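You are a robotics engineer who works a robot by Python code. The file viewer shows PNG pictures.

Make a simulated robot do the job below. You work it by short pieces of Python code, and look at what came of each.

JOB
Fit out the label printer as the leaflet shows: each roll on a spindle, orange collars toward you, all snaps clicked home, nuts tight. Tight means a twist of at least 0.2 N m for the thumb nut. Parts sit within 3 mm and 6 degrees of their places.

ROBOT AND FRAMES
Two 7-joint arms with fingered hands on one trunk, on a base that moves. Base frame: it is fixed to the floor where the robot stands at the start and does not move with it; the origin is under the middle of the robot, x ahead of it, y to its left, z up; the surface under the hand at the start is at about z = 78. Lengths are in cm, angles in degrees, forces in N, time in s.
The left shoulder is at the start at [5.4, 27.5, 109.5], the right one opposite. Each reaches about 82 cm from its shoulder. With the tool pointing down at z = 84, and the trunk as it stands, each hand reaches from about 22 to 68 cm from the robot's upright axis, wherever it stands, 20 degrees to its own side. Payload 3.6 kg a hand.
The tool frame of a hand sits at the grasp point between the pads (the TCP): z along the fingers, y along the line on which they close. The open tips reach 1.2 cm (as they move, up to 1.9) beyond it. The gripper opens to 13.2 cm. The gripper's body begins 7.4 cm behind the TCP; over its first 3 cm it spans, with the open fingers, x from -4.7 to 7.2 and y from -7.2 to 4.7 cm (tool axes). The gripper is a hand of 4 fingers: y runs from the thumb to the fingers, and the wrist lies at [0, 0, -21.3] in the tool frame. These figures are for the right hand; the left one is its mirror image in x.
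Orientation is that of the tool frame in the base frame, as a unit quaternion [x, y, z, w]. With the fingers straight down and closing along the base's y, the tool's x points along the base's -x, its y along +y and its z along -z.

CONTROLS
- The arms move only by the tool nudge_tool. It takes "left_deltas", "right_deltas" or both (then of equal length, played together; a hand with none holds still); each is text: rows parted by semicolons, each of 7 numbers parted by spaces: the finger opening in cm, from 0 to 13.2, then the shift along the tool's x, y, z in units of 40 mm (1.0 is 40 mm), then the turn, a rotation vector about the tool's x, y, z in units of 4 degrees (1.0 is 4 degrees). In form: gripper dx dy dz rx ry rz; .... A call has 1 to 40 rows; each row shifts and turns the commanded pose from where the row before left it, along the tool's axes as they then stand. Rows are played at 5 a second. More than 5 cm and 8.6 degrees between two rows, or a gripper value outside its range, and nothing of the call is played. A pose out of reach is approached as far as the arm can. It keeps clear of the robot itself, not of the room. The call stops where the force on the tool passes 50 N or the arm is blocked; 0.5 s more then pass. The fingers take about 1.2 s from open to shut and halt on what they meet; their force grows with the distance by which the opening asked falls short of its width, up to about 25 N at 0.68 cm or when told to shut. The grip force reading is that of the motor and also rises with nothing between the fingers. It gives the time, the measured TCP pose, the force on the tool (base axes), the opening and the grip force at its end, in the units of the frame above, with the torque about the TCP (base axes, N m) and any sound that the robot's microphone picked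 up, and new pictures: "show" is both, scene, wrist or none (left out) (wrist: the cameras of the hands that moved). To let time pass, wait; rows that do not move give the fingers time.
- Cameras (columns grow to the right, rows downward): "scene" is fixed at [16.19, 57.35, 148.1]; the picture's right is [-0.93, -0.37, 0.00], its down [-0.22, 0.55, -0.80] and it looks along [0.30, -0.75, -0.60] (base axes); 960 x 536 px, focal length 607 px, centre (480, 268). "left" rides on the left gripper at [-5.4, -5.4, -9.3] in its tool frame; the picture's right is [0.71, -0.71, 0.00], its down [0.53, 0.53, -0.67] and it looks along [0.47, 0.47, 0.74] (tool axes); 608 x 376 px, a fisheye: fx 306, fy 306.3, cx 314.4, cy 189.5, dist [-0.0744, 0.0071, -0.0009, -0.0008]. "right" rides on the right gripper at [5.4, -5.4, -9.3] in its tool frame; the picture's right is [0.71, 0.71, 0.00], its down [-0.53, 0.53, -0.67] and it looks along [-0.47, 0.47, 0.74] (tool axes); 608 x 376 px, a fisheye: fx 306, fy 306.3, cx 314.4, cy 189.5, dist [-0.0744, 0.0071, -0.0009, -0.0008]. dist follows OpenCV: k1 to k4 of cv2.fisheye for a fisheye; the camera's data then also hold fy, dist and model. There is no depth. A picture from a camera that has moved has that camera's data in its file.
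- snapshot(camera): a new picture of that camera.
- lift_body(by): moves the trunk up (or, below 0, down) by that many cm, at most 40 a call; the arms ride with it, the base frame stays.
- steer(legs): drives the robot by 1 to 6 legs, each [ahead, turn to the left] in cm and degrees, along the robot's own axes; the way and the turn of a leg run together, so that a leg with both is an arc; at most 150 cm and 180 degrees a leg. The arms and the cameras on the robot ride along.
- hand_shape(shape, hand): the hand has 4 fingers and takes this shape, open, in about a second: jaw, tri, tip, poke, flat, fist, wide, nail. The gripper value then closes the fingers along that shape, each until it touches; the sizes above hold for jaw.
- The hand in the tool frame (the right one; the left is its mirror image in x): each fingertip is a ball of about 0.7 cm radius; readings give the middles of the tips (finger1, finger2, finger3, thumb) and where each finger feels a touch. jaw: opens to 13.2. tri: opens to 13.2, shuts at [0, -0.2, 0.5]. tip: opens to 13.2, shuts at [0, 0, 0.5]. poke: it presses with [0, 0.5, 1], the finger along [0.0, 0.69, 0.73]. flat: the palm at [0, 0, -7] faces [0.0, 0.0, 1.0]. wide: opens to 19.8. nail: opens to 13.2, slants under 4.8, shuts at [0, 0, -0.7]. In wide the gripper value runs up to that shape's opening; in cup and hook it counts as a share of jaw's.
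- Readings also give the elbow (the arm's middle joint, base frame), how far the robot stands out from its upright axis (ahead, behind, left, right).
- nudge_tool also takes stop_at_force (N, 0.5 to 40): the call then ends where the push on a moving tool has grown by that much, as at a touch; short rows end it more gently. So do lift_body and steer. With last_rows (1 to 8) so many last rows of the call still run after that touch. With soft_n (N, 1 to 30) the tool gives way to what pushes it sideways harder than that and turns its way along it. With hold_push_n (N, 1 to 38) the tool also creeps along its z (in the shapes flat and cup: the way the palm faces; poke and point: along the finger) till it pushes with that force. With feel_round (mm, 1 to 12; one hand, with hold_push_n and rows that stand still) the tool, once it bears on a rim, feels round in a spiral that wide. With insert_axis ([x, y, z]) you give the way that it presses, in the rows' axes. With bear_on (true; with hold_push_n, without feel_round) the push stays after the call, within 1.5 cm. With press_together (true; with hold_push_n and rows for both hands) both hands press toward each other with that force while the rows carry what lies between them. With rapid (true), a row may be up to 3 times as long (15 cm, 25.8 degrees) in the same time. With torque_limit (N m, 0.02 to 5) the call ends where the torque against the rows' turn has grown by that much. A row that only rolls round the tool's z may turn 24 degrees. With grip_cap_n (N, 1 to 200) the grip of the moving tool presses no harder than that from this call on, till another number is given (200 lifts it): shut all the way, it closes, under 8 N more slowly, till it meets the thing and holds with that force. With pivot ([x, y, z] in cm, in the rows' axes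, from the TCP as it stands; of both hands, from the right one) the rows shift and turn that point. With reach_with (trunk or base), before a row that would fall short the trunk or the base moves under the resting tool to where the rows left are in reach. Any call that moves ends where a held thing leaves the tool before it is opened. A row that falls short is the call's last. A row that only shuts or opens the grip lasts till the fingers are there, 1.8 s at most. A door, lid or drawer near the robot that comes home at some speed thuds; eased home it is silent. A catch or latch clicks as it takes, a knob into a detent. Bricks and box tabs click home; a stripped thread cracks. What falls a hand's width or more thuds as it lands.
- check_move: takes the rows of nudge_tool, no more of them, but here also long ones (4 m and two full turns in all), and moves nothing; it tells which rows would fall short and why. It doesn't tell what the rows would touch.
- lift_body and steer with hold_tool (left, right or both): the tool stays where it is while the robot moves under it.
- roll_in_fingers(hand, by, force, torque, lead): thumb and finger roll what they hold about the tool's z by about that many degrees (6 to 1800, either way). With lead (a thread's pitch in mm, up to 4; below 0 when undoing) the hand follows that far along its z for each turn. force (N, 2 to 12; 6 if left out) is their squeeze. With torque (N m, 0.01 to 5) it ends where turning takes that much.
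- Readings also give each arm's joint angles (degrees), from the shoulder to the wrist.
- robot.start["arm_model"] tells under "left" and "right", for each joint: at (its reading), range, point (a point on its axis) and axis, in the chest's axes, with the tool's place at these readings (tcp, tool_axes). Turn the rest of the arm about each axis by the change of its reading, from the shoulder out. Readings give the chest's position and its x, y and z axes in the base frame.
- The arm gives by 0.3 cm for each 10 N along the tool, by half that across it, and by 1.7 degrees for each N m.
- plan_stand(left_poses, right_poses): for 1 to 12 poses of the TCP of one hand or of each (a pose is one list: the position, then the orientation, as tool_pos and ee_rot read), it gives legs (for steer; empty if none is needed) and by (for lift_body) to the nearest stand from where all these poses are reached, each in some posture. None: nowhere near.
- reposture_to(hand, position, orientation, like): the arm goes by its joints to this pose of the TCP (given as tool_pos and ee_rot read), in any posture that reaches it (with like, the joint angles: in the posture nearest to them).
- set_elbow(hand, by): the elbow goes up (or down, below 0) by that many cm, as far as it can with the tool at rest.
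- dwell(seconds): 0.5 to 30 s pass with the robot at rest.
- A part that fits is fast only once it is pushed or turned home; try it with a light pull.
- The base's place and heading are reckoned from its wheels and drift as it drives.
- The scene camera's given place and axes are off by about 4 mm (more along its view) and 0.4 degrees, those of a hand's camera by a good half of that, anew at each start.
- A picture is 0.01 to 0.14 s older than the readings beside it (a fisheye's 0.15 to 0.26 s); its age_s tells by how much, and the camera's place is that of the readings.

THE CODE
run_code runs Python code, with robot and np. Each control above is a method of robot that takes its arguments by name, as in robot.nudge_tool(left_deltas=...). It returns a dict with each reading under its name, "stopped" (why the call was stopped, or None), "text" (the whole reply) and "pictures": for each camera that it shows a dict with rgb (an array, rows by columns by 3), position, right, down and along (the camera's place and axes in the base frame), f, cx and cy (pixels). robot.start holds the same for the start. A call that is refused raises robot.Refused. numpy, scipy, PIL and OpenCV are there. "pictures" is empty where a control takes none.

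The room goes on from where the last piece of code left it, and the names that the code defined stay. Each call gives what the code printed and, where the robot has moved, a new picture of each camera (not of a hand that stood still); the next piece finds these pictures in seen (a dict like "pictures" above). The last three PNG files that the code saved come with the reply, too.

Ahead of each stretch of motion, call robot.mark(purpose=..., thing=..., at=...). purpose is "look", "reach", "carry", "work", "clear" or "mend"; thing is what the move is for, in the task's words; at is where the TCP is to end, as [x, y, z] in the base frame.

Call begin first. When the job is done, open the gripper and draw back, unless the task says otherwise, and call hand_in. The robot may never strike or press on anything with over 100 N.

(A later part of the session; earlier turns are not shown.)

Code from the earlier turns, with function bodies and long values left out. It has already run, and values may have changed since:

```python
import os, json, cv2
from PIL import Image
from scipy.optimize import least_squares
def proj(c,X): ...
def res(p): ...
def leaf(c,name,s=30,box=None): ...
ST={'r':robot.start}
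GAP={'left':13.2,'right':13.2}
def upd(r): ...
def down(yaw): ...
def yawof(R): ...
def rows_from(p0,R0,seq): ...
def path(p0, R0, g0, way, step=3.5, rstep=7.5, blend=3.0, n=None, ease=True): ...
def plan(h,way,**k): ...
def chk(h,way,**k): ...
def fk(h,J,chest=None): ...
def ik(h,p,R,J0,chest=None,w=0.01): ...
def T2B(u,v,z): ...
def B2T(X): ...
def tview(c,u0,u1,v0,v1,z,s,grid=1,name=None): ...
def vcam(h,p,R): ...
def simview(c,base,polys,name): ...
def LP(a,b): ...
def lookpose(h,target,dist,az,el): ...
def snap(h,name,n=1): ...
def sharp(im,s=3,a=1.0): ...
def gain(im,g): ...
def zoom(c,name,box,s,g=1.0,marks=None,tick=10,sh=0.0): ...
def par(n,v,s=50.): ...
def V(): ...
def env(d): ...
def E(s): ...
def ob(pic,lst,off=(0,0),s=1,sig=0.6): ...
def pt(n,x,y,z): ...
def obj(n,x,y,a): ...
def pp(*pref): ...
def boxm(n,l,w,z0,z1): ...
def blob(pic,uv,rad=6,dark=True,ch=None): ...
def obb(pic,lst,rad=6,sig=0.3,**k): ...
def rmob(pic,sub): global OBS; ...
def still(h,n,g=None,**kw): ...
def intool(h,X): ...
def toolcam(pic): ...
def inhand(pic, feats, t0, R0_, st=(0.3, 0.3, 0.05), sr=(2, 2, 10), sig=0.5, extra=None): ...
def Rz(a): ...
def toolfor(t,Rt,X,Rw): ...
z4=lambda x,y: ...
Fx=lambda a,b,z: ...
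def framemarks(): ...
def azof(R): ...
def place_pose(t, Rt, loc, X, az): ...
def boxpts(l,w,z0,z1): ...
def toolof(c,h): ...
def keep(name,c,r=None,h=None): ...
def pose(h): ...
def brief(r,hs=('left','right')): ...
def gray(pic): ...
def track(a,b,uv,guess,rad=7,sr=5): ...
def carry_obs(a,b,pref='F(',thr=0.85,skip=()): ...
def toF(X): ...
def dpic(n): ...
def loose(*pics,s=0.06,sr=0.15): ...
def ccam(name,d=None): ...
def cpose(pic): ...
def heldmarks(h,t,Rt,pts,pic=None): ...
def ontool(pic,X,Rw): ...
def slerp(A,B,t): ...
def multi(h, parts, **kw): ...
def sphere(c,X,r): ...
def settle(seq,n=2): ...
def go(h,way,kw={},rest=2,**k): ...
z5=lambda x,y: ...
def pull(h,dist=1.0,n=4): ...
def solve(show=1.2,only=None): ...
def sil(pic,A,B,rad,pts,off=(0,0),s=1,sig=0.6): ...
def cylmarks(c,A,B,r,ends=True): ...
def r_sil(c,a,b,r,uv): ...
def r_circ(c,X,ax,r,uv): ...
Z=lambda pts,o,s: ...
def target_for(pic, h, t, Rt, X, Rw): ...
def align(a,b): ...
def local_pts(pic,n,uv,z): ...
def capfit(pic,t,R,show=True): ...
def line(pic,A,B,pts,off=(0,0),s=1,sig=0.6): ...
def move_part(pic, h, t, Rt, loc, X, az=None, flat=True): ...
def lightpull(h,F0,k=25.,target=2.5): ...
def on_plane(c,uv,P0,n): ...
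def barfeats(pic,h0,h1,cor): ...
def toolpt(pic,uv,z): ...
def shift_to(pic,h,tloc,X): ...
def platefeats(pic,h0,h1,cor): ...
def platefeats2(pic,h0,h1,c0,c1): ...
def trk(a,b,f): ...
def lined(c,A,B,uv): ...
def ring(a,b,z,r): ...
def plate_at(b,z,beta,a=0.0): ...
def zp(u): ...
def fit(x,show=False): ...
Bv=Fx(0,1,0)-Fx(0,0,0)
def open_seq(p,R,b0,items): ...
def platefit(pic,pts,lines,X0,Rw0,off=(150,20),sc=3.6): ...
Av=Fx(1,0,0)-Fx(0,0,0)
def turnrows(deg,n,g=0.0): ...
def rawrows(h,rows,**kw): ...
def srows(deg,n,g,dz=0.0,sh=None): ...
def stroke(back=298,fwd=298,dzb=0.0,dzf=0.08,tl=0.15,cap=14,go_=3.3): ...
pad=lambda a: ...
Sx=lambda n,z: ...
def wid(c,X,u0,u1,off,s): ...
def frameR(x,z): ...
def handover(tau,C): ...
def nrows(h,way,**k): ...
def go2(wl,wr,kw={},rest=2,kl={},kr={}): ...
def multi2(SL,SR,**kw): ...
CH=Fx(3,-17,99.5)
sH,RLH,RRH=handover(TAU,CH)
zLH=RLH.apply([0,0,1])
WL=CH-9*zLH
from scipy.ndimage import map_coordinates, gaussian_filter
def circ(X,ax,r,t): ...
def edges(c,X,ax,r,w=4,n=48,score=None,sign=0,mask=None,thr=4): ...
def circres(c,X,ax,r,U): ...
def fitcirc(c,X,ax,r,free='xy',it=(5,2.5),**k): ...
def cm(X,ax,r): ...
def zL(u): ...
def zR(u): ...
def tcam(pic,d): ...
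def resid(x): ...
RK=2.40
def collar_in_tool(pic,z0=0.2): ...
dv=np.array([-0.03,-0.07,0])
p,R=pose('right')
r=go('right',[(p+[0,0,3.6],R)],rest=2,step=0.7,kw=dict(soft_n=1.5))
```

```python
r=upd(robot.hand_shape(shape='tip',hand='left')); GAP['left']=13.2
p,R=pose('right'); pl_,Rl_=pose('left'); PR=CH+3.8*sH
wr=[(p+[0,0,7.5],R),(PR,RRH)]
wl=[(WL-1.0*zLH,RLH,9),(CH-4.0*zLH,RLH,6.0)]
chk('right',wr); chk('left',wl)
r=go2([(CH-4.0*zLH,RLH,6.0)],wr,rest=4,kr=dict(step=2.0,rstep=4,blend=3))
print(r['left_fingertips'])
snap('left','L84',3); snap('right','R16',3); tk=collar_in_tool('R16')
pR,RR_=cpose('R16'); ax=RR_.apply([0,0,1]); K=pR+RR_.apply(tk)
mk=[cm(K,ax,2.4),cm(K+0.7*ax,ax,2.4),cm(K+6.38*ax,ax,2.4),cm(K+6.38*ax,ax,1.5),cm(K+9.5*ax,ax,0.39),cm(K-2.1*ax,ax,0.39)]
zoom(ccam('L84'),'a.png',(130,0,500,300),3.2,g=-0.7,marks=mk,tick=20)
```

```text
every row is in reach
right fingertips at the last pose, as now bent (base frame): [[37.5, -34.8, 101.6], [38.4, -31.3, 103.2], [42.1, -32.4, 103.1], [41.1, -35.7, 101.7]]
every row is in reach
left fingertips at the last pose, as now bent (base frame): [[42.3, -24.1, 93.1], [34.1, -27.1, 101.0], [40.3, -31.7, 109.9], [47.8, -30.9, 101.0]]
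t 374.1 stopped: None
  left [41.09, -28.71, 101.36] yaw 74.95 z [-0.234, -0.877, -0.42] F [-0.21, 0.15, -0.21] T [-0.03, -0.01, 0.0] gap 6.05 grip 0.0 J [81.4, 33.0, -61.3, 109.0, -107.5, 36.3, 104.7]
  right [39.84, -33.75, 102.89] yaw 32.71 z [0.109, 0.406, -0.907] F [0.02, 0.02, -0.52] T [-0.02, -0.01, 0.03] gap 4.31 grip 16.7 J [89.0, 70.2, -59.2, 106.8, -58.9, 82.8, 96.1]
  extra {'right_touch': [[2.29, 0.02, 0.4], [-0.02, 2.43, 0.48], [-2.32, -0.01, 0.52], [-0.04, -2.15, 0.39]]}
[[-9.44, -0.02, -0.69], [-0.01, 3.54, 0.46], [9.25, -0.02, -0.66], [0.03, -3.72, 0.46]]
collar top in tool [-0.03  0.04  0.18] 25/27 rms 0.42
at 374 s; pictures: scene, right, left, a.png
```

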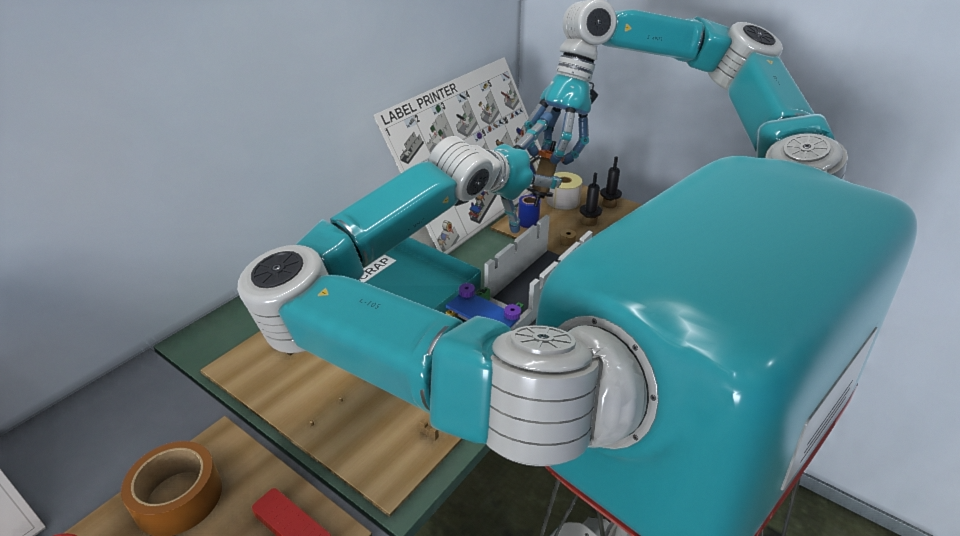

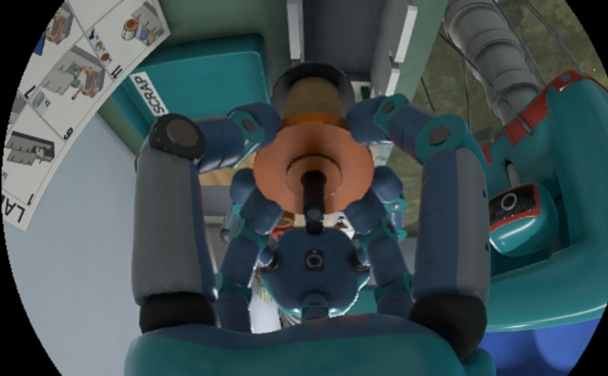

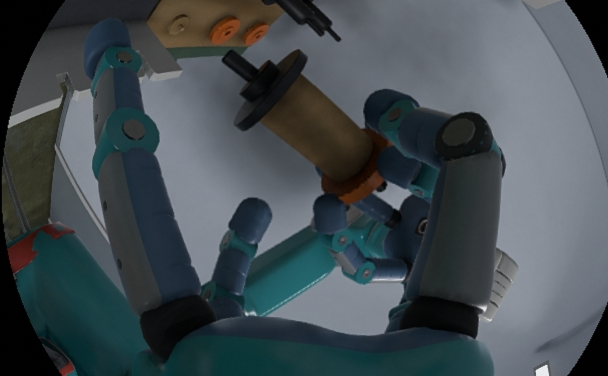

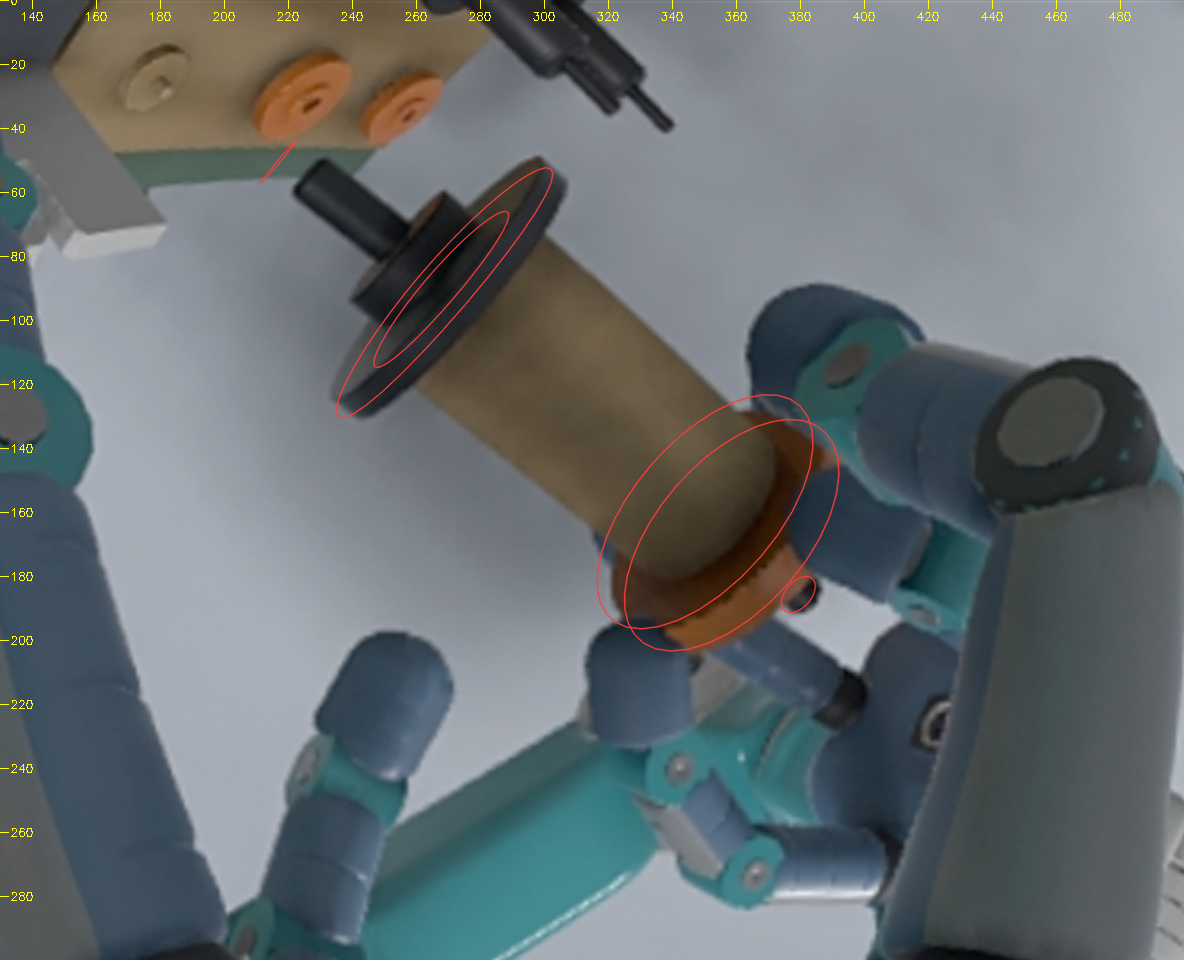

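```python
import inspect
print(CH,sH,zLH,PR,WL,RLH.as_matrix().round(3),RRH.as_matrix().round(3),Av,Bv)
```

```text
(c, name, box, s, g=1.0, marks=None, tick=10, sh=0.0)
[ 40.15 -32.21  99.5 ] [-0.11 -0.41  0.91] [-0.24 -0.88 -0.42] [ 39.74 -33.76 102.94] [ 42.27 -24.33 103.3 ] [[-0.11 -0.97 -0.23]
 [-0.41  0.26 -0.88]
 [ 0.91  0.   -0.42]] [[-0.85 -0.52  0.11]
 [-0.44  0.8   0.41]
 [-0.3   0.3  -0.91]] [ 0.97 -0.26  0.  ] [0.26 0.97 0.  ]
at 374 s; pictures: none, as the robot has not moved
```

```python
c=ccam('L84'); zoom(c,'a.png',(130,0,500,300),3.2,tick=20)
s=robot.snapshot(camera='scene')['pictures']['scene']; Image.fromarray(s['rgb']).resize((1920,1072),Image.LANCZOS).save('b.png')
for n in ['wzF','wzB','wzT','wzc1','wzc2','wzc3','wzK']: print(n,V()[n])
```

```text
wzF 81.66904443808973
wzB 87.49963982149593
wzT 90.37950807188624
wzc1 84.29086762048829
wzc2 84.21712524457666
wzc3 84.2347438330515
wzK 80.32541400003063
at 374 s; pictures: a.png, b.png
```

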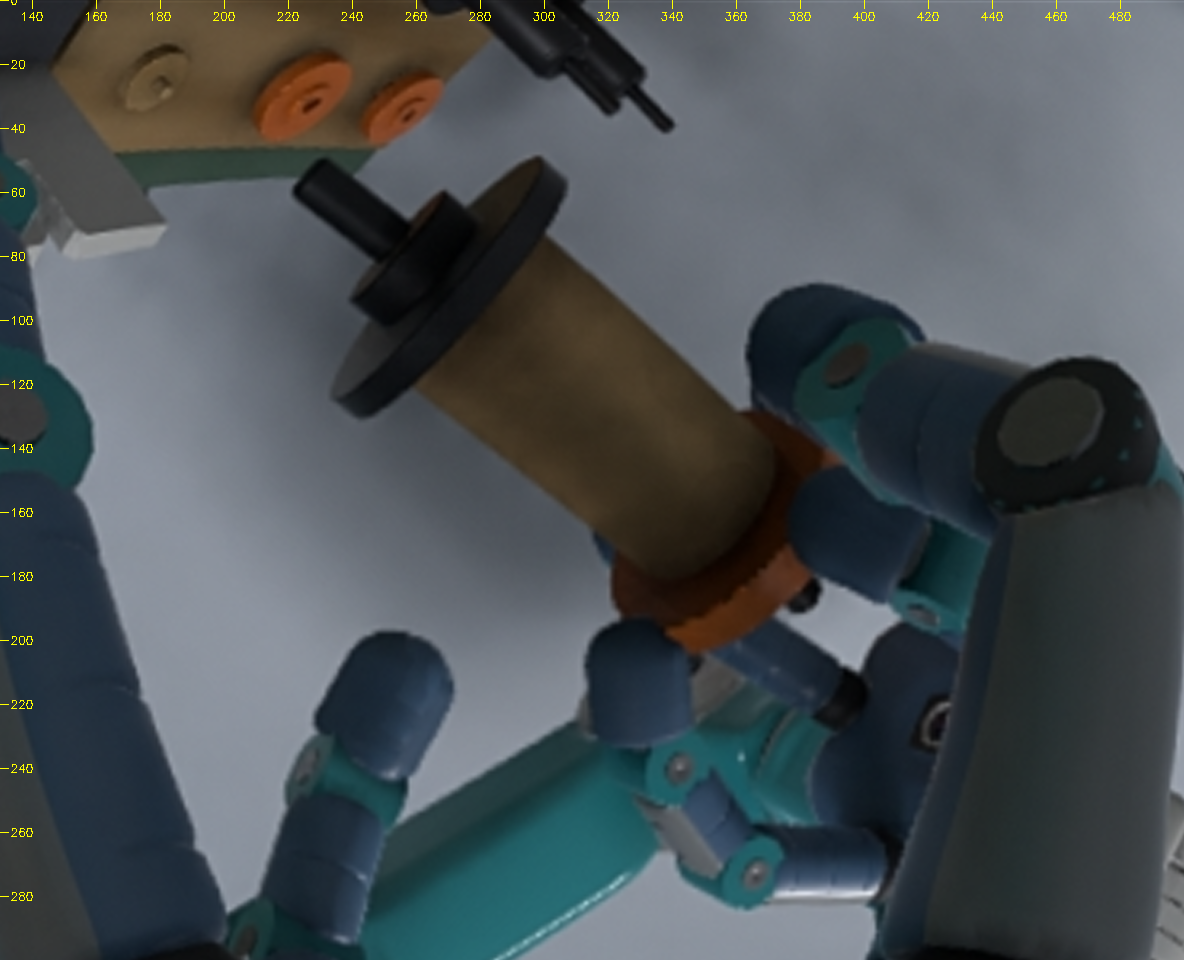

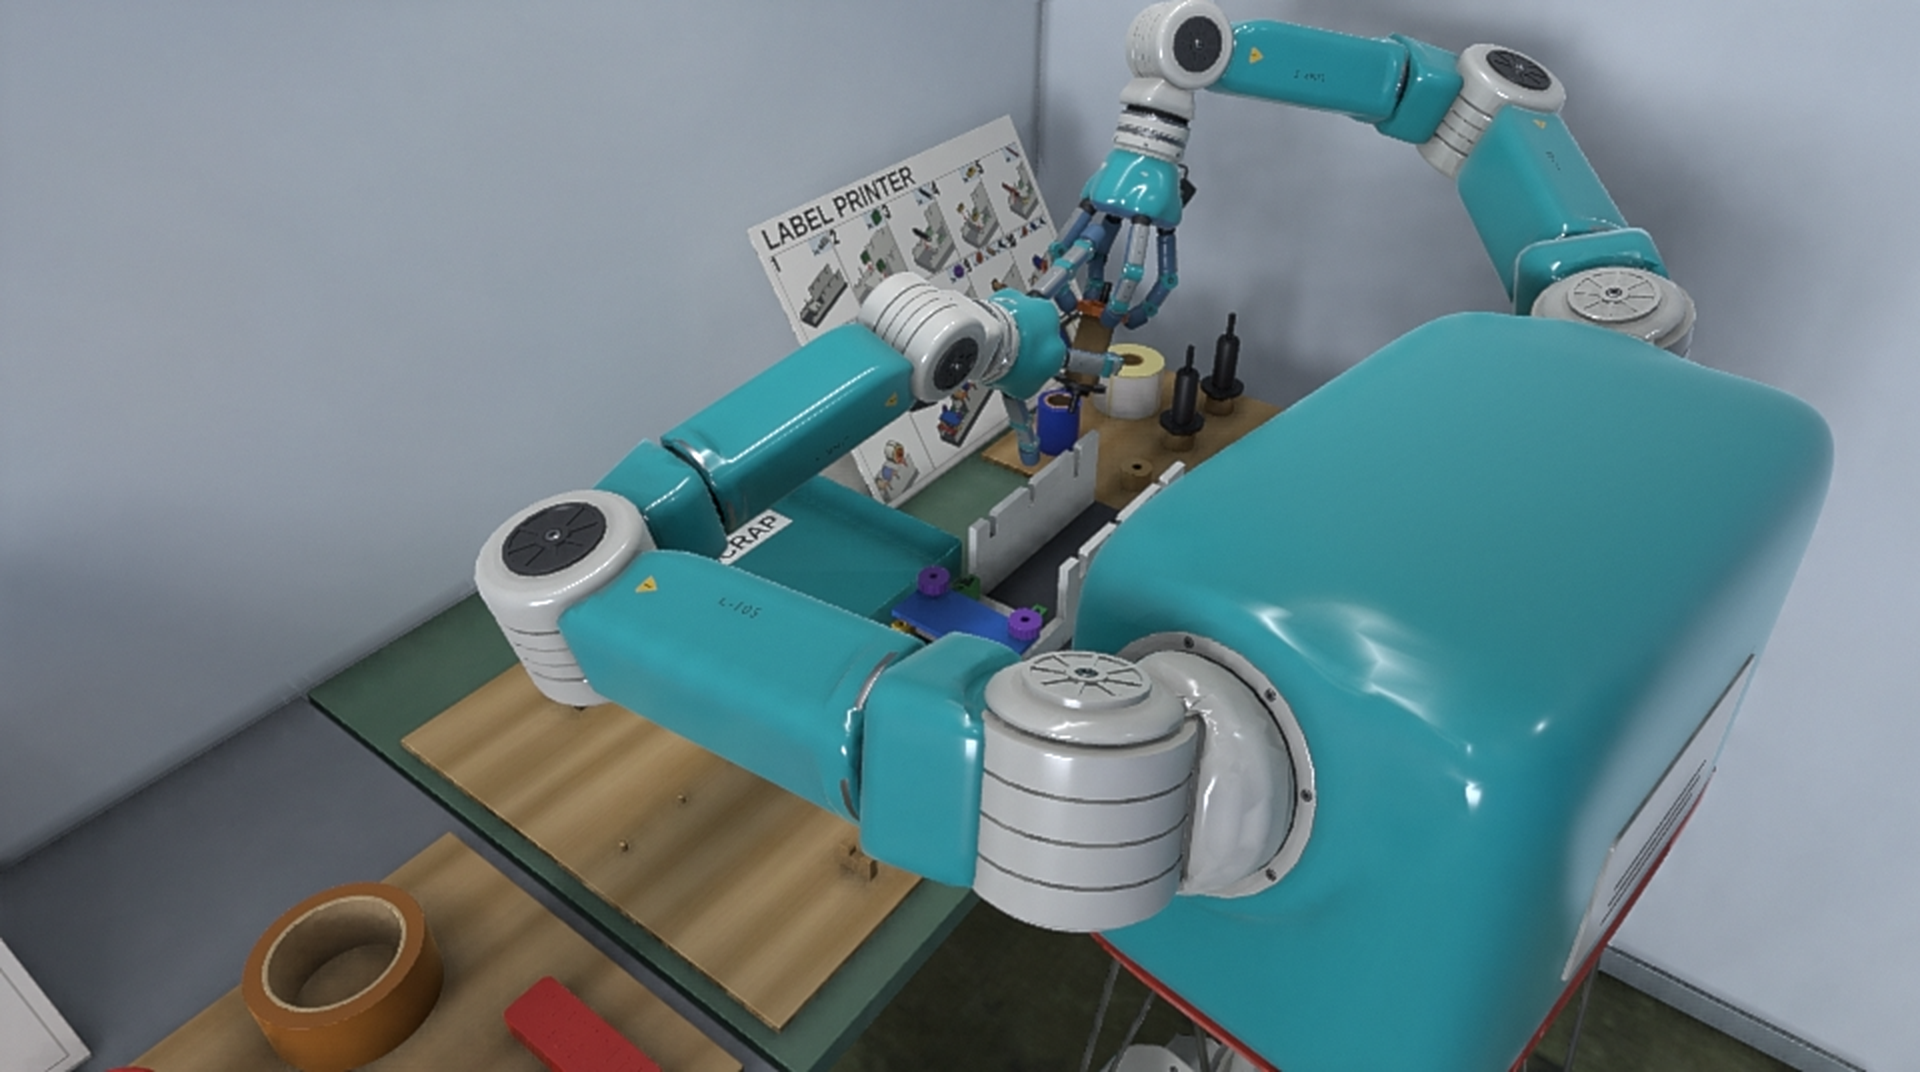

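```python
AD=dict(La=2.55,Lh=1.15,Lf=0.4,rh=1.13,rf=2.4,Rr=1.7,Lr=5.55,k0=5.65,k1=6.35,k2=6.6,Lt=8.68,ra=0.39)
def acyl(D): return dict(axl=(-D['La'],-D['Lh'],D['ra']),hub=(-D['Lh'],-D['Lf'],D['rh']),fl=(-D['Lf'],0,D['rf']),roll=(0.02,D['Lr'],D['Rr']),col=(D['k0'],D['k1'],RK),khub=(D['k1'],D['k2'],1.13),axu=(D['k2'],D['Lt'],D['ra']))
def asamp(c,O,s,D,nc=60,ns=10):
    P=[];T=[];N=[];L=[]
    v=c['position']-O; v=v-s*(v@s); d=np.linalg.norm(v); v=v/d; n=np.cross(s,v)
    for k,(a,b,r) in acyl(D).items():
        cs=min(r/d,1); sn=np.sqrt(1-cs*cs); m=ns if k=='roll' else (5 if k[:2]=='ax' else 3)
        for sg in (1,-1):
            e=cs*v+sg*sn*n
            for u in (np.arange(m)+.5)/m: P.append(O+s*(a+(b-a)*u)+r*e); T.append(s); L.append(k+'_s')
        m=nc if r>1.5 else (30 if r>1 else 14)
        for j,z in enumerate((a,b)):
            for t in np.linspace(0,2*np.pi,m,endpoint=False):
                P.append(O+s*z+r*(np.cos(t)*v+np.sin(t)*n)); T.append(-np.sin(t)*v+np.cos(t)*n); L.append(k+str(j))
    return np.array(P),np.array(T),np.array(L)
def ainside(Q,O,s,D,eps=0.015):
    z=(Q-O)@s; r=np.linalg.norm(Q-O-z[...,None]*s,axis=-1); m=np.zeros(z.shape,bool)
    for a,b,R in acyl(D).values(): m|=(z>a+eps*0)&(z<b-eps*0)&(r<R-eps)
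    return m
def avis(c,P,O,s,D):
    d=c['position']-P; d/=np.linalg.norm(d,axis=1)[:,None]; t=np.arange(0.08,9,0.04)
    front=ainside(P[:,None]+t[None,:,None]*d[:,None],O,s,D).any(1)
    back=ainside(P[:,None]-t[None,:,None]*d[:,None],O,s,D).any(1)
    return ~front,~front&~back
def afit(c,O,s,D,free=(),it=(6,3,2),mask=None,thr=5,use=None,rot=True,out=None,box=None,sc=3.2,prior=(0.5,5),outer_only=False):
    O=np.array(O,float); s=np.array(s,float); s/=np.linalg.norm(s); D=dict(D); O0=O.copy(); s0=s.copy()
    im=gaussian_filter(c['rgb'].astype(float),(0.6,0.6,0)); 
    e1=np.cross(s,[0.1,0.2,1.]); e1/=np.linalg.norm(e1); e2=np.cross(s,e1); x=np.zeros(5+len(free)); D0=dict(D)
    def mk(x):
        q=s0+np.radians(x[3])*e1+np.radians(x[4])*e2; d=dict(D0); d.update({k:D0[k]+x[5+i] for i,k in enumerate(free)})
        q=q/np.linalg.norm(q); return O0+2.8*s0+x[:3]-2.8*q,q,d
    for w in it:
        O,s,D=mk(x); P,T,L=asamp(c,O,s,D); vis,outer=avis(c,P,O,s,D); p=proj(c,P); t=proj(c,P+0.02*T)-p; t/=np.linalg.norm(t,axis=1)[:,None]+1e-9; nn=np.c_[t[:,1],-t[:,0]]
        idx=[];U=[]; ss=np.arange(-w,w+.01,0.25)
        for i in np.where(outer if outer_only else vis)[0]:
            if use and not any(L[i].startswith(u) for u in use): continue
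            if not(4<p[i,0]<im.shape[1]-5 and 4<p[i,1]<im.shape[0]-5) or (mask and not mask(p[i])): continue
            q=p[i]+ss[:,None]*nn[i]; v=np.stack([map_coordinates(im[...,k],[q[:,1],q[:,0]],order=3,mode='nearest',prefilter=False) for k in range(3)],1)
            m=np.linalg.norm(np.gradient(v,0.25,axis=0),axis=1); j=np.argmax(m)
            if 0<j<len(ss)-1 and m[j]>thr: idx.append(i); U.append(q[j])
        idx=np.array(idx); U=np.array(U)
        def res(x): return ((proj(c,asamp(c,*mk(x))[0][idx])-U)*nn[idx]).sum(1)
        def f(x): return np.r_[res(x),x[:3]/prior[0]*0.3,x[3:5]/(prior[1] if rot else 1e-3)*0.3,x[5:]/0.5*0.3]
        so=least_squares(f,x,loss='cauchy',f_scale=0.5,x_scale=0.05,diff_step=None,max_nfev=25); x=so.x
    O,s,D=mk(x); e=res(x); ok=np.abs(e)<1
    print(f'{ok.sum()}/{len(e)} rms {np.sqrt(np.mean(e[ok]**2)):.2f}','O',O.round(3),'s',s.round(4),{k:round(D[k],3) for k in free})
    if out:
        P,T,L=asamp(c,O,s,D,nc=120,ns=30); vis,_=avis(c,P,O,s,D); I=zoom(c,None,box,sc,g=1.0,tick=20).copy()
        for u in proj(c,P[vis]): cv2.circle(I,tuple(((u+0.5-box[:2])*sc-0.5).round().astype(int).tolist()),1,(255,60,60),-1)
        for u in U[ok]: cv2.circle(I,tuple(((u+0.5-box[:2])*sc-0.5).round().astype(int).tolist()),2,(60,255,60),-1)
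        Image.fromarray(I).save(out)
    return O,s,D
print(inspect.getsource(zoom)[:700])
pL,RL=cpose('L84'); pR,RR=cpose('R16')
Kw=pR+RR.apply(tk); sw_=-RR.apply([0,0,1]); Ow=Kw-6.35*sw_
O0=RL.inv().apply(Ow-pL); s0=RL.inv().apply(sw_); print(O0,s0)
ct=toolcam('L84')
mk84=lambda p: not (p[0]>372 and p[1]<186) and not (p[1]>188 and p[0]<352) and not(p[0]>355 and p[1]<135)
O,s,D=afit(ct,O0,s0,AD,free=('La','Lh','Lf','rh','Rr','k0','k1','Lt','ra'),it=(8,5,3,2),mask=mk84,out='a.png',box=(200,20,420,220),sc=5,thr=4)
```

```text
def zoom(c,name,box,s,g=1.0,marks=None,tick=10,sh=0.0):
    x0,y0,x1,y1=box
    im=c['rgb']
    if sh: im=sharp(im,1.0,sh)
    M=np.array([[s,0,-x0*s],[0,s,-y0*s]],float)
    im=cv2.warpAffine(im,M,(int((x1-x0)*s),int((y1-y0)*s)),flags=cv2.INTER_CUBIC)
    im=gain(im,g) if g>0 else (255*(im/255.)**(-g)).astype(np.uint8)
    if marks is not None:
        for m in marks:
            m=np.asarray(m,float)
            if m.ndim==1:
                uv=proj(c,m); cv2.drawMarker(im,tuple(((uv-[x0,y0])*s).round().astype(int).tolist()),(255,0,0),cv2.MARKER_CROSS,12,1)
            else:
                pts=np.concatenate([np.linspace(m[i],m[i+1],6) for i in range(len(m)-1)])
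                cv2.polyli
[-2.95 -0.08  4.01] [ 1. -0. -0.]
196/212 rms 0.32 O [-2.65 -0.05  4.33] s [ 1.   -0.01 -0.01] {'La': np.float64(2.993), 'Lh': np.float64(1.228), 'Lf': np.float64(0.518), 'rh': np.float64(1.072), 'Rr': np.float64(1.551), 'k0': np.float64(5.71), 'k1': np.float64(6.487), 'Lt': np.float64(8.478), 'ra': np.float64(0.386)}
at 374 s; pictures: a.png
```

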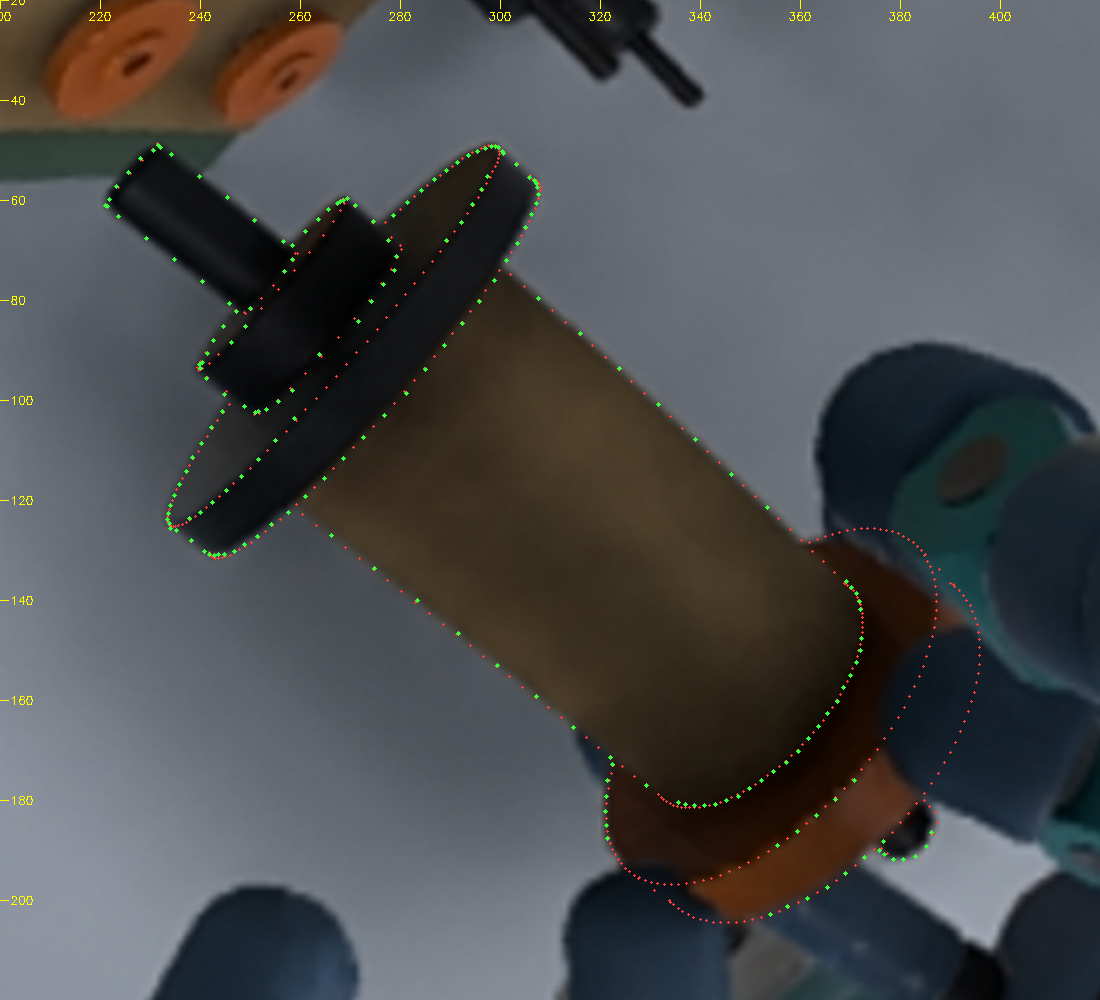

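```python
AD.update({k:float(D[k]) for k in ('La','Lh','Lf','rh','k0','k1','ra')}); AD['k2']=6.72; AD['Lt']=8.52; AD['Rr']=1.55
pL,RL=pose('left'); T=pL+RL.apply([0.04,-0.11,3.70])
robot.mark(purpose='reach',thing='core on its spindle',at=T.round(1).tolist())
r=go('left',[(T,RLH,5.0)],kw=dict(stop_at_force=4),rest=3,step=1.5)
snap('left','L85',3); snap('right','R17',2)
ct=toolcam('L85'); zoom(ct,'a.png',(130,40,520,370),3.0,tick=20); zoom(ccam('R17'),'b.png',(0,0,608,376),2,tick=20)
```

```text
t 376.5 stopped: None
  left [40.14, -31.91, 99.86] yaw 74.89 z [-0.237, -0.872, -0.428] F [-0.5, -0.02, 0.08] T [-0.02, 0.01, -0.03] gap 5.09 grip 0.0 J [82.7, 27.1, -63.6, 102.8, -109.1, 35.1, 104.8]
  extra {'right_touch': [[2.32, 0.01, 0.44], [0.01, 2.44, 0.57], [-2.38, -0.02, 0.61], [-0.04, -2.27, 0.43]]}
at 376 s; pictures: scene, left, a.png, b.png
```

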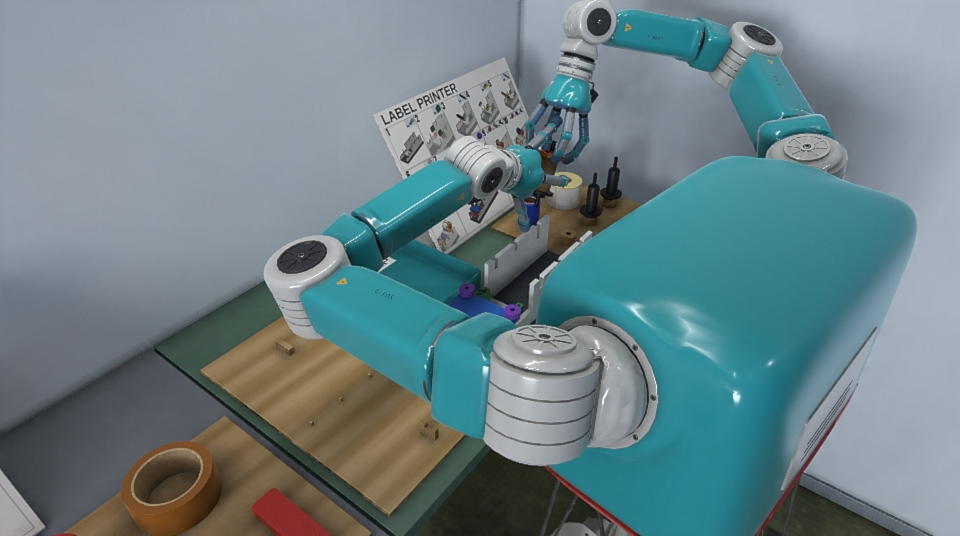

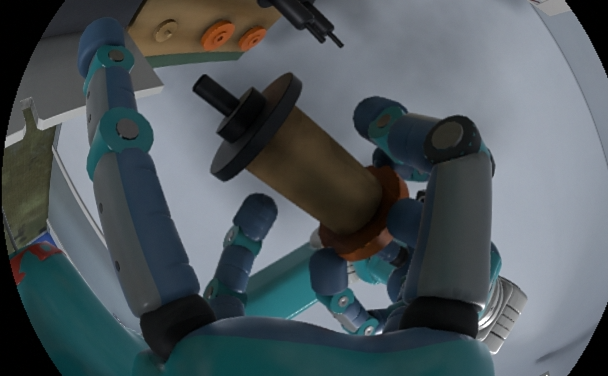

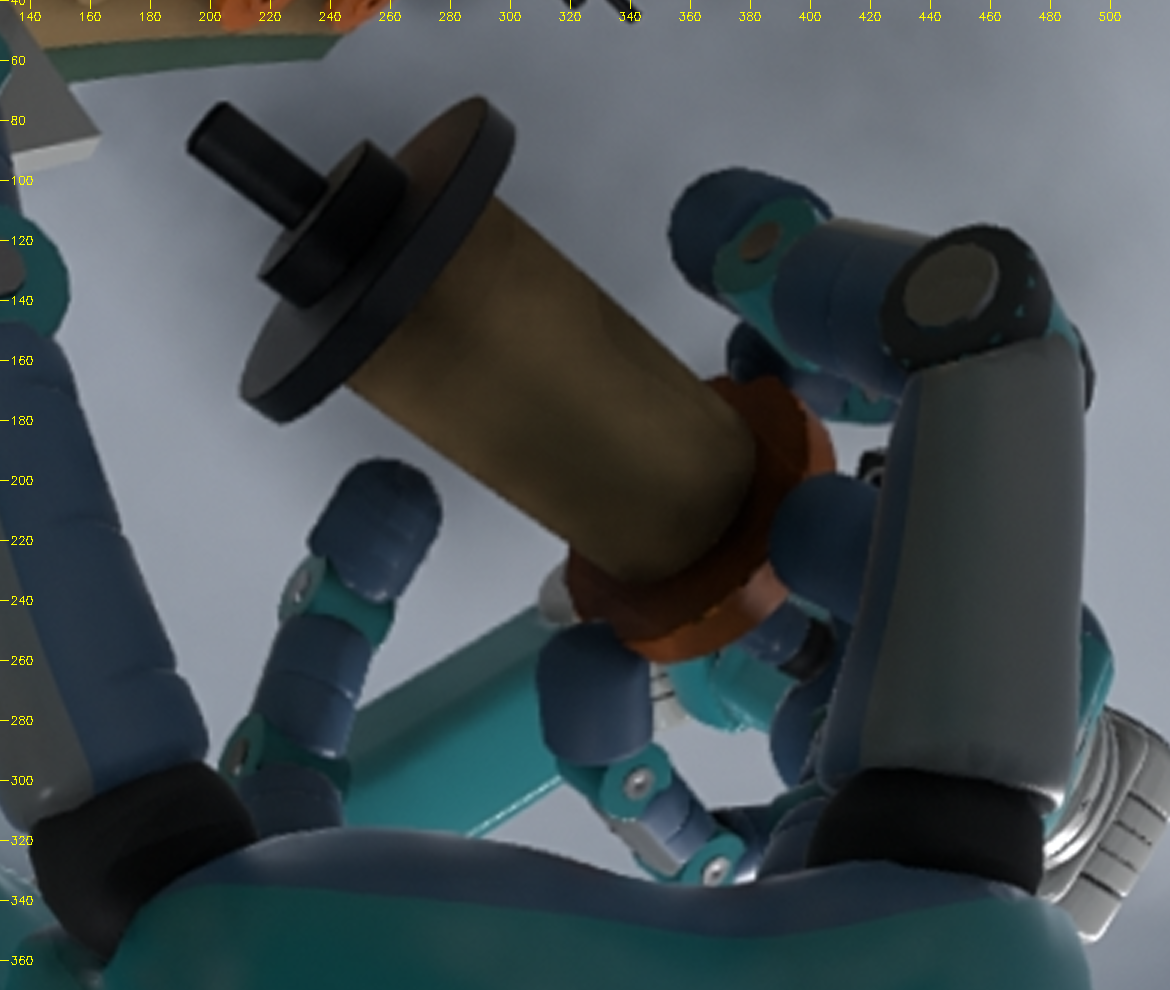

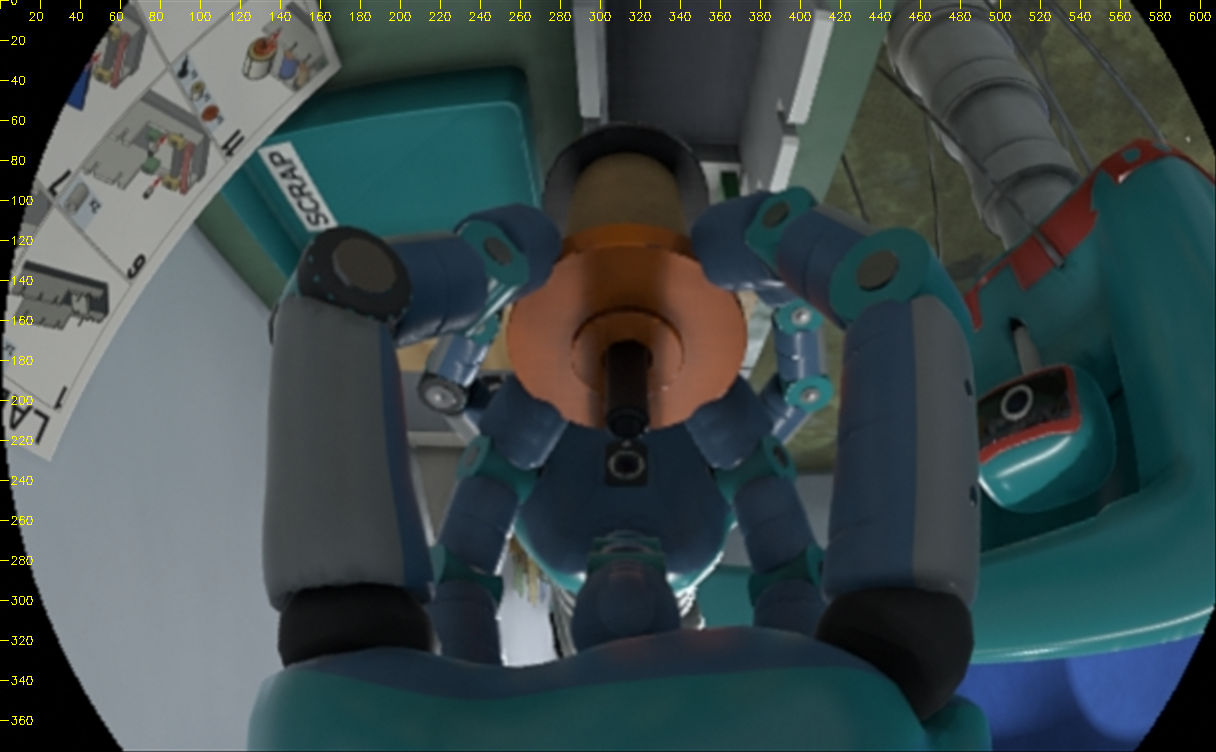

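```python
mk85=lambda p: not (p[0]>384 and p[1]>195) and not (p[1]>244 and p[0]<348) and not(p[0]>365 and p[1]<172)
O5,s5,D5=afit(ct,O+[-0.04,0.11,-3.7],s,AD,free=('La','Lh','Lf','rh','Rr','k0','k1','ra'),it=(6,3,2),mask=mk85,out='a.png',box=(180,60,420,280),sc=4.5,thr=4)
print('centre',O5+2.75*s5); print(ST['r']['left_fingertips'] if 'left_fingertips' in ST['r'] else [k for k in ST['r']])
```

```text
211/224 rms 0.33 O [-2.79 -0.01  0.7 ] s [ 1.    0.   -0.01] {'La': np.float64(2.98), 'Lh': np.float64(1.218), 'Lf': np.float64(0.513), 'rh': np.float64(1.079), 'Rr': np.float64(1.552), 'k0': np.float64(5.716), 'k1': np.float64(6.496), 'ra': np.float64(0.388)}
centre [-0.04 -0.01  0.66]
[[-9.58, -0.01, -0.92], [-0.02, 3.22, 0.51], [9.01, -0.01, -0.45], [-0.07, -3.14, 0.49]]
at 376 s; pictures: a.png
```

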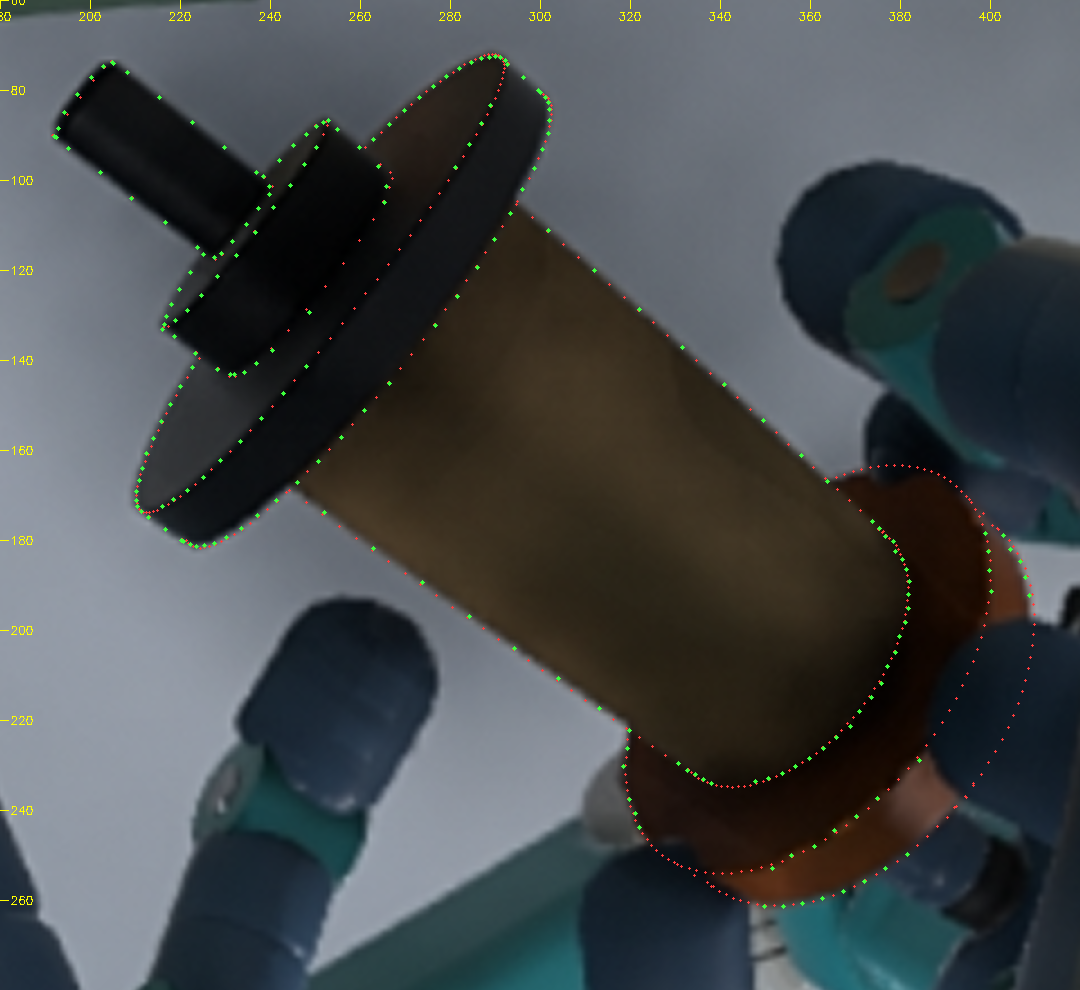

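```python
robot.mark(purpose='reach',thing='core on its spindle',at=pose('left')[0].round(1).tolist())
r=still('left',4,g=0,grip_cap_n=16)
print(r['left_fingertips'],r['right_contact_force'],r['right_ft_torque'],r.get('left_touch'))
snap('left','L86',3)
O6,s6,D6=afit(toolcam('L86'),O5,s5,AD,free=('Rr',),it=(5,3,2),mask=lambda p:mk85(p) and np.hypot(p[0]-275,p[1]-190)>28 and np.hypot(p[0]-350,p[1]-130)>35,out='a.png',box=(180,60,420,280),sc=4.5,thr=4)
print('centre',O6+2.75*s6)
```

```text
t 379.0 stopped: None
  left [40.17, -31.94, 99.86] yaw 74.91 z [-0.237, -0.872, -0.428] F [0.74, -0.33, -0.01] T [0.04, 0.03, 0.04] gap 2.67 grip 16.2 J [82.7, 27.1, -63.6, 102.8, -109.1, 35.1, 104.7]
  extra {'left_touch': [None, [-0.01, 1.63, 0.38], None, [0.05, -1.47, 0.48]], 'right_touch': [[2.23, -0.02, 0.44], [0.06, 2.39, 0.53], [-2.3, 0.0, 0.49], [-0.04, -2.17, 0.38]]}
[[-8.15, -0.05, 0.15], [0.0, 1.99, 0.35], [8.47, 0.06, 0.0], [0.03, -1.71, 0.41]] [-1.3, 0.7, -0.1] [0.03, 0.05, -0.01] [None, [-0.01, 1.63, 0.38], None, [0.05, -1.47, 0.48]]
185/205 rms 0.35 O [-2.79  0.14  0.66] s [ 1.   -0.01 -0.01] {'Rr': np.float64(1.608)}
centre [-0.04  0.11  0.62]
at 379 s; pictures: scene, left, a.png
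```

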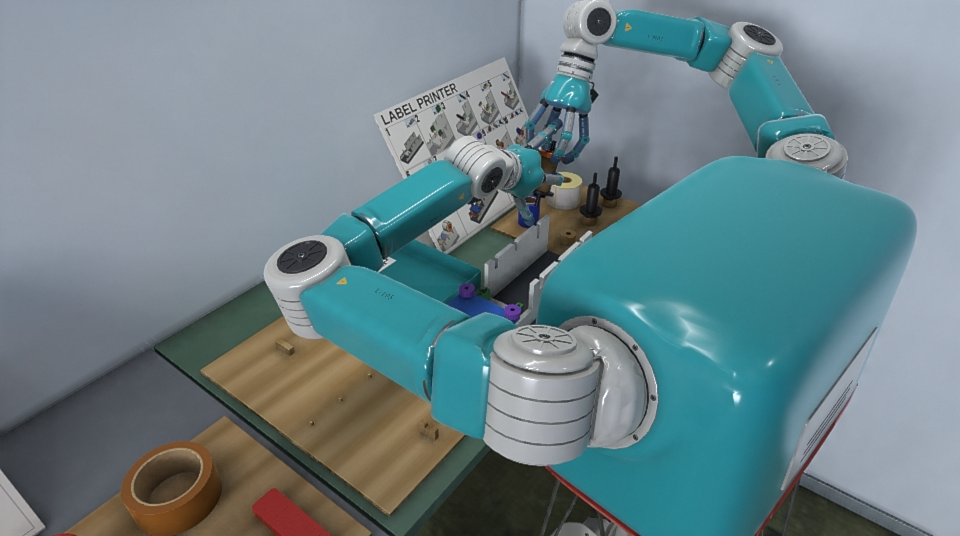

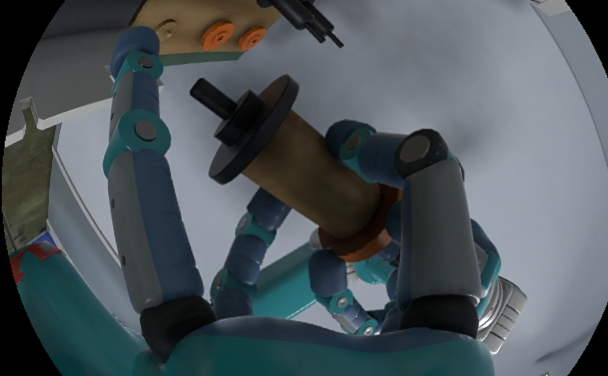

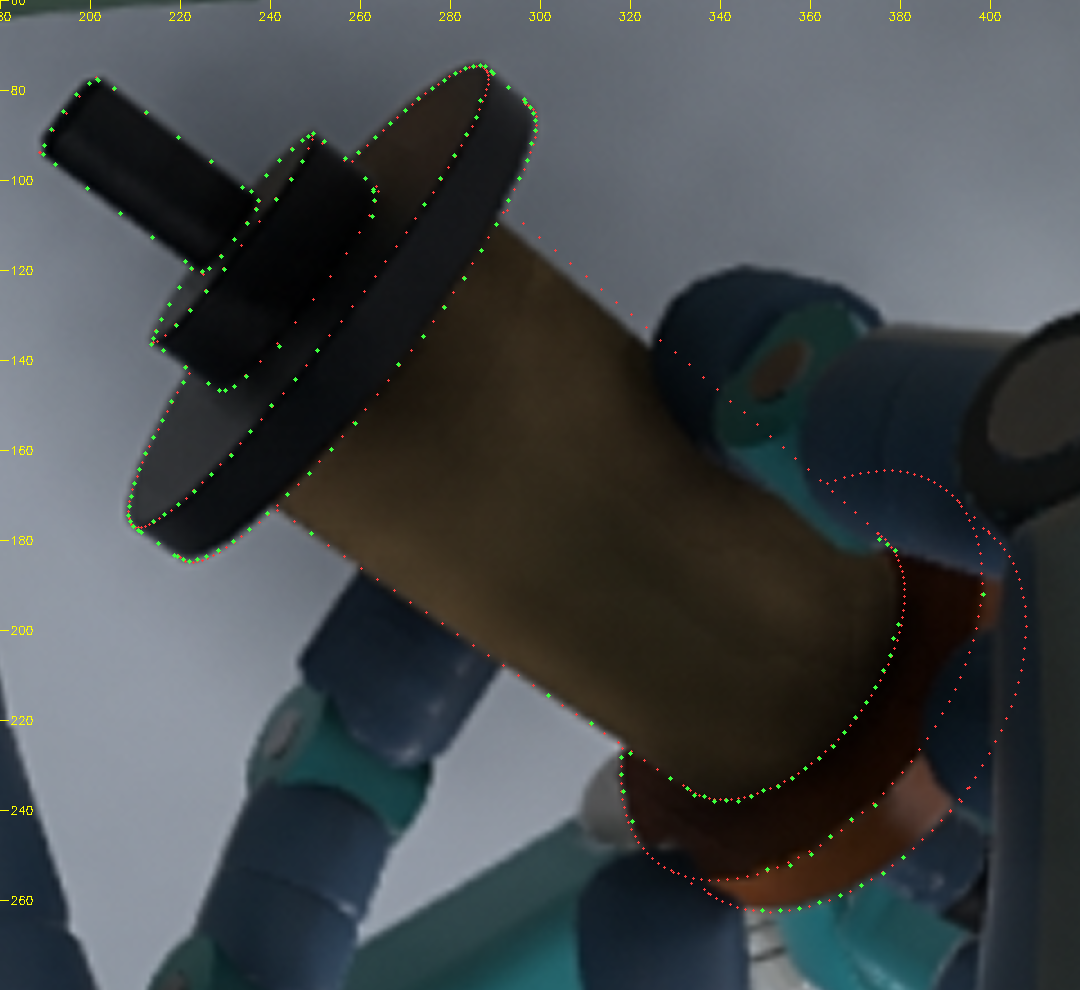

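```python
def FF(a,b,z): return E(f'F({a},{b},{z})')
RP=down(V()['fa'])
pL,RL=pose('left'); pR,RR=pose('right')
H1=FF(0,'bs1',91.0); HR=np.array([47.45,-47.70,87.6])
sR=path(pR,RR,6.6,[(pR+4.8*sH,RR,6.6),(np.array([45.5,-45.0,101.]),down(26),6.6),(np.array([47.45,-47.70,93.]),down(26),6.4),(HR,down(26),6.4)],blend=2.0)
sL=path(pL,RL,0,[(FF(0,'bs1-1.0',97),RP,0),(H1,RP,0)],blend=3)
print(len(sR),len(sL))
for q,Q,g in sL:
    pts=q+Q.apply([[-8.15,0,0.15],[8.5,0,0],[-5.75,0,0.6],[5.75,0,0.6]]); print(toF(q).round(1),[toF(x).round(1).tolist() for x in pts])
print(robot.check_move(left_deltas=rows_from(pL,RL,sL))['text']); print(robot.check_move(right_deltas=rows_from(pR,RR,sR))['text'])
```

```text
11 18
[  2.8 -16.3  99.7] [[3.2, -12.7, 92.4], [2.4, -20.2, 107.3], [3.1, -14.2, 94.4], [2.5, -19.5, 104.6]]
[  2.6 -15.6  99.6] [[3.8, -11.7, 92.5], [1.4, -19.8, 106.8], [3.4, -13.2, 94.3], [1.8, -19.0, 104.2]]
[  2.4 -14.9  99.4] [[4.4, -10.7, 92.7], [0.4, -19.3, 106.3], [3.8, -12.3, 94.3], [1.0, -18.4, 103.7]]
[  2.2 -14.1  99.2] [[5.0, -9.8, 92.9], [-0.6, -18.8, 105.7], [4.1, -11.4, 94.4], [0.2, -17.7, 103.2]]
[  2.  -13.4  99. ] [[5.6, -9.0, 93.1], [-1.7, -18.1, 105.0], [4.4, -10.6, 94.5], [-0.6, -17.0, 102.6]]
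[  1.8 -12.6  98.8] [[6.1, -8.3, 93.4], [-2.6, -17.3, 104.3], [4.7, -9.9, 94.6], [-1.3, -16.2, 102.1]]
[  1.6 -11.9  98.6] [[6.6, -7.6, 93.7], [-3.6, -16.4, 103.5], [5.0, -9.2, 94.8], [-2.0, -15.3, 101.5]]
[  1.4 -11.2  98.4] [[7.1, -7.1, 94.1], [-4.5, -15.4, 102.8], [5.3, -8.6, 95.0], [-2.7, -14.4, 100.8]]
[  1.2 -10.4  98.2] [[7.5, -6.7, 94.5], [-5.3, -14.4, 101.9], [5.5, -8.0, 95.2], [-3.3, -13.4, 100.2]]
[ 1.1 -9.7 98. ] [[7.8, -6.4, 94.9], [-6.0, -13.2, 101.1], [5.7, -7.5, 95.4], [-3.9, -12.3, 99.6]]
[ 0.9 -9.  97.8] [[8.1, -6.1, 95.3], [-6.7, -11.9, 100.3], [5.9, -7.1, 95.6], [-4.4, -11.1, 98.9]]
[ 0.7 -8.2 97.6] [[8.2, -6.0, 95.7], [-7.3, -10.6, 99.5], [5.9, -6.7, 95.8], [-4.8, -10.0, 98.3]]
[ 0.5 -7.5 97.4] [[8.3, -5.9, 96.1], [-7.8, -9.2, 98.7], [5.9, -6.4, 96.0], [-5.2, -8.7, 97.7]]
[ 0.3 -6.7 97.2] [[8.3, -5.8, 96.4], [-8.2, -7.7, 97.9], [5.9, -6.1, 96.2], [-5.5, -7.5, 97.1]]
[ 0.1 -6.  96.7] [[8.2, -5.8, 96.4], [-8.4, -6.3, 96.9], [5.8, -5.9, 96.0], [-5.7, -6.2, 96.2]]
[ 0.  -5.4 94.6] [[8.2, -5.4, 94.5], [-8.5, -5.4, 94.6], [5.8, -5.4, 94.0], [-5.7, -5.4, 94.0]]
[-0.  -5.  92.2] [[8.1, -5.0, 92.0], [-8.5, -5.0, 92.2], [5.8, -5.0, 91.6], [-5.8, -5.0, 91.6]]
[-0.  -4.8 91. ] [[8.2, -4.8, 90.8], [-8.5, -4.8, 91.0], [5.8, -4.8, 90.4], [-5.8, -4.8, 90.4]]
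every row is in reach
left fingertips at the last pose, as now bent (base frame): [[48.5, -21.7, 90.7], [41.1, -17.7, 90.4], [32.4, -17.4, 90.8], [40.2, -21.2, 90.3]]
every row is in reach
right fingertips at the last pose, as now bent (base frame): [[45.0, -48.8, 87.0], [46.2, -45.1, 86.9], [49.9, -46.5, 86.9], [48.6, -50.0, 87.0]]
at 379 s; pictures: scene
```

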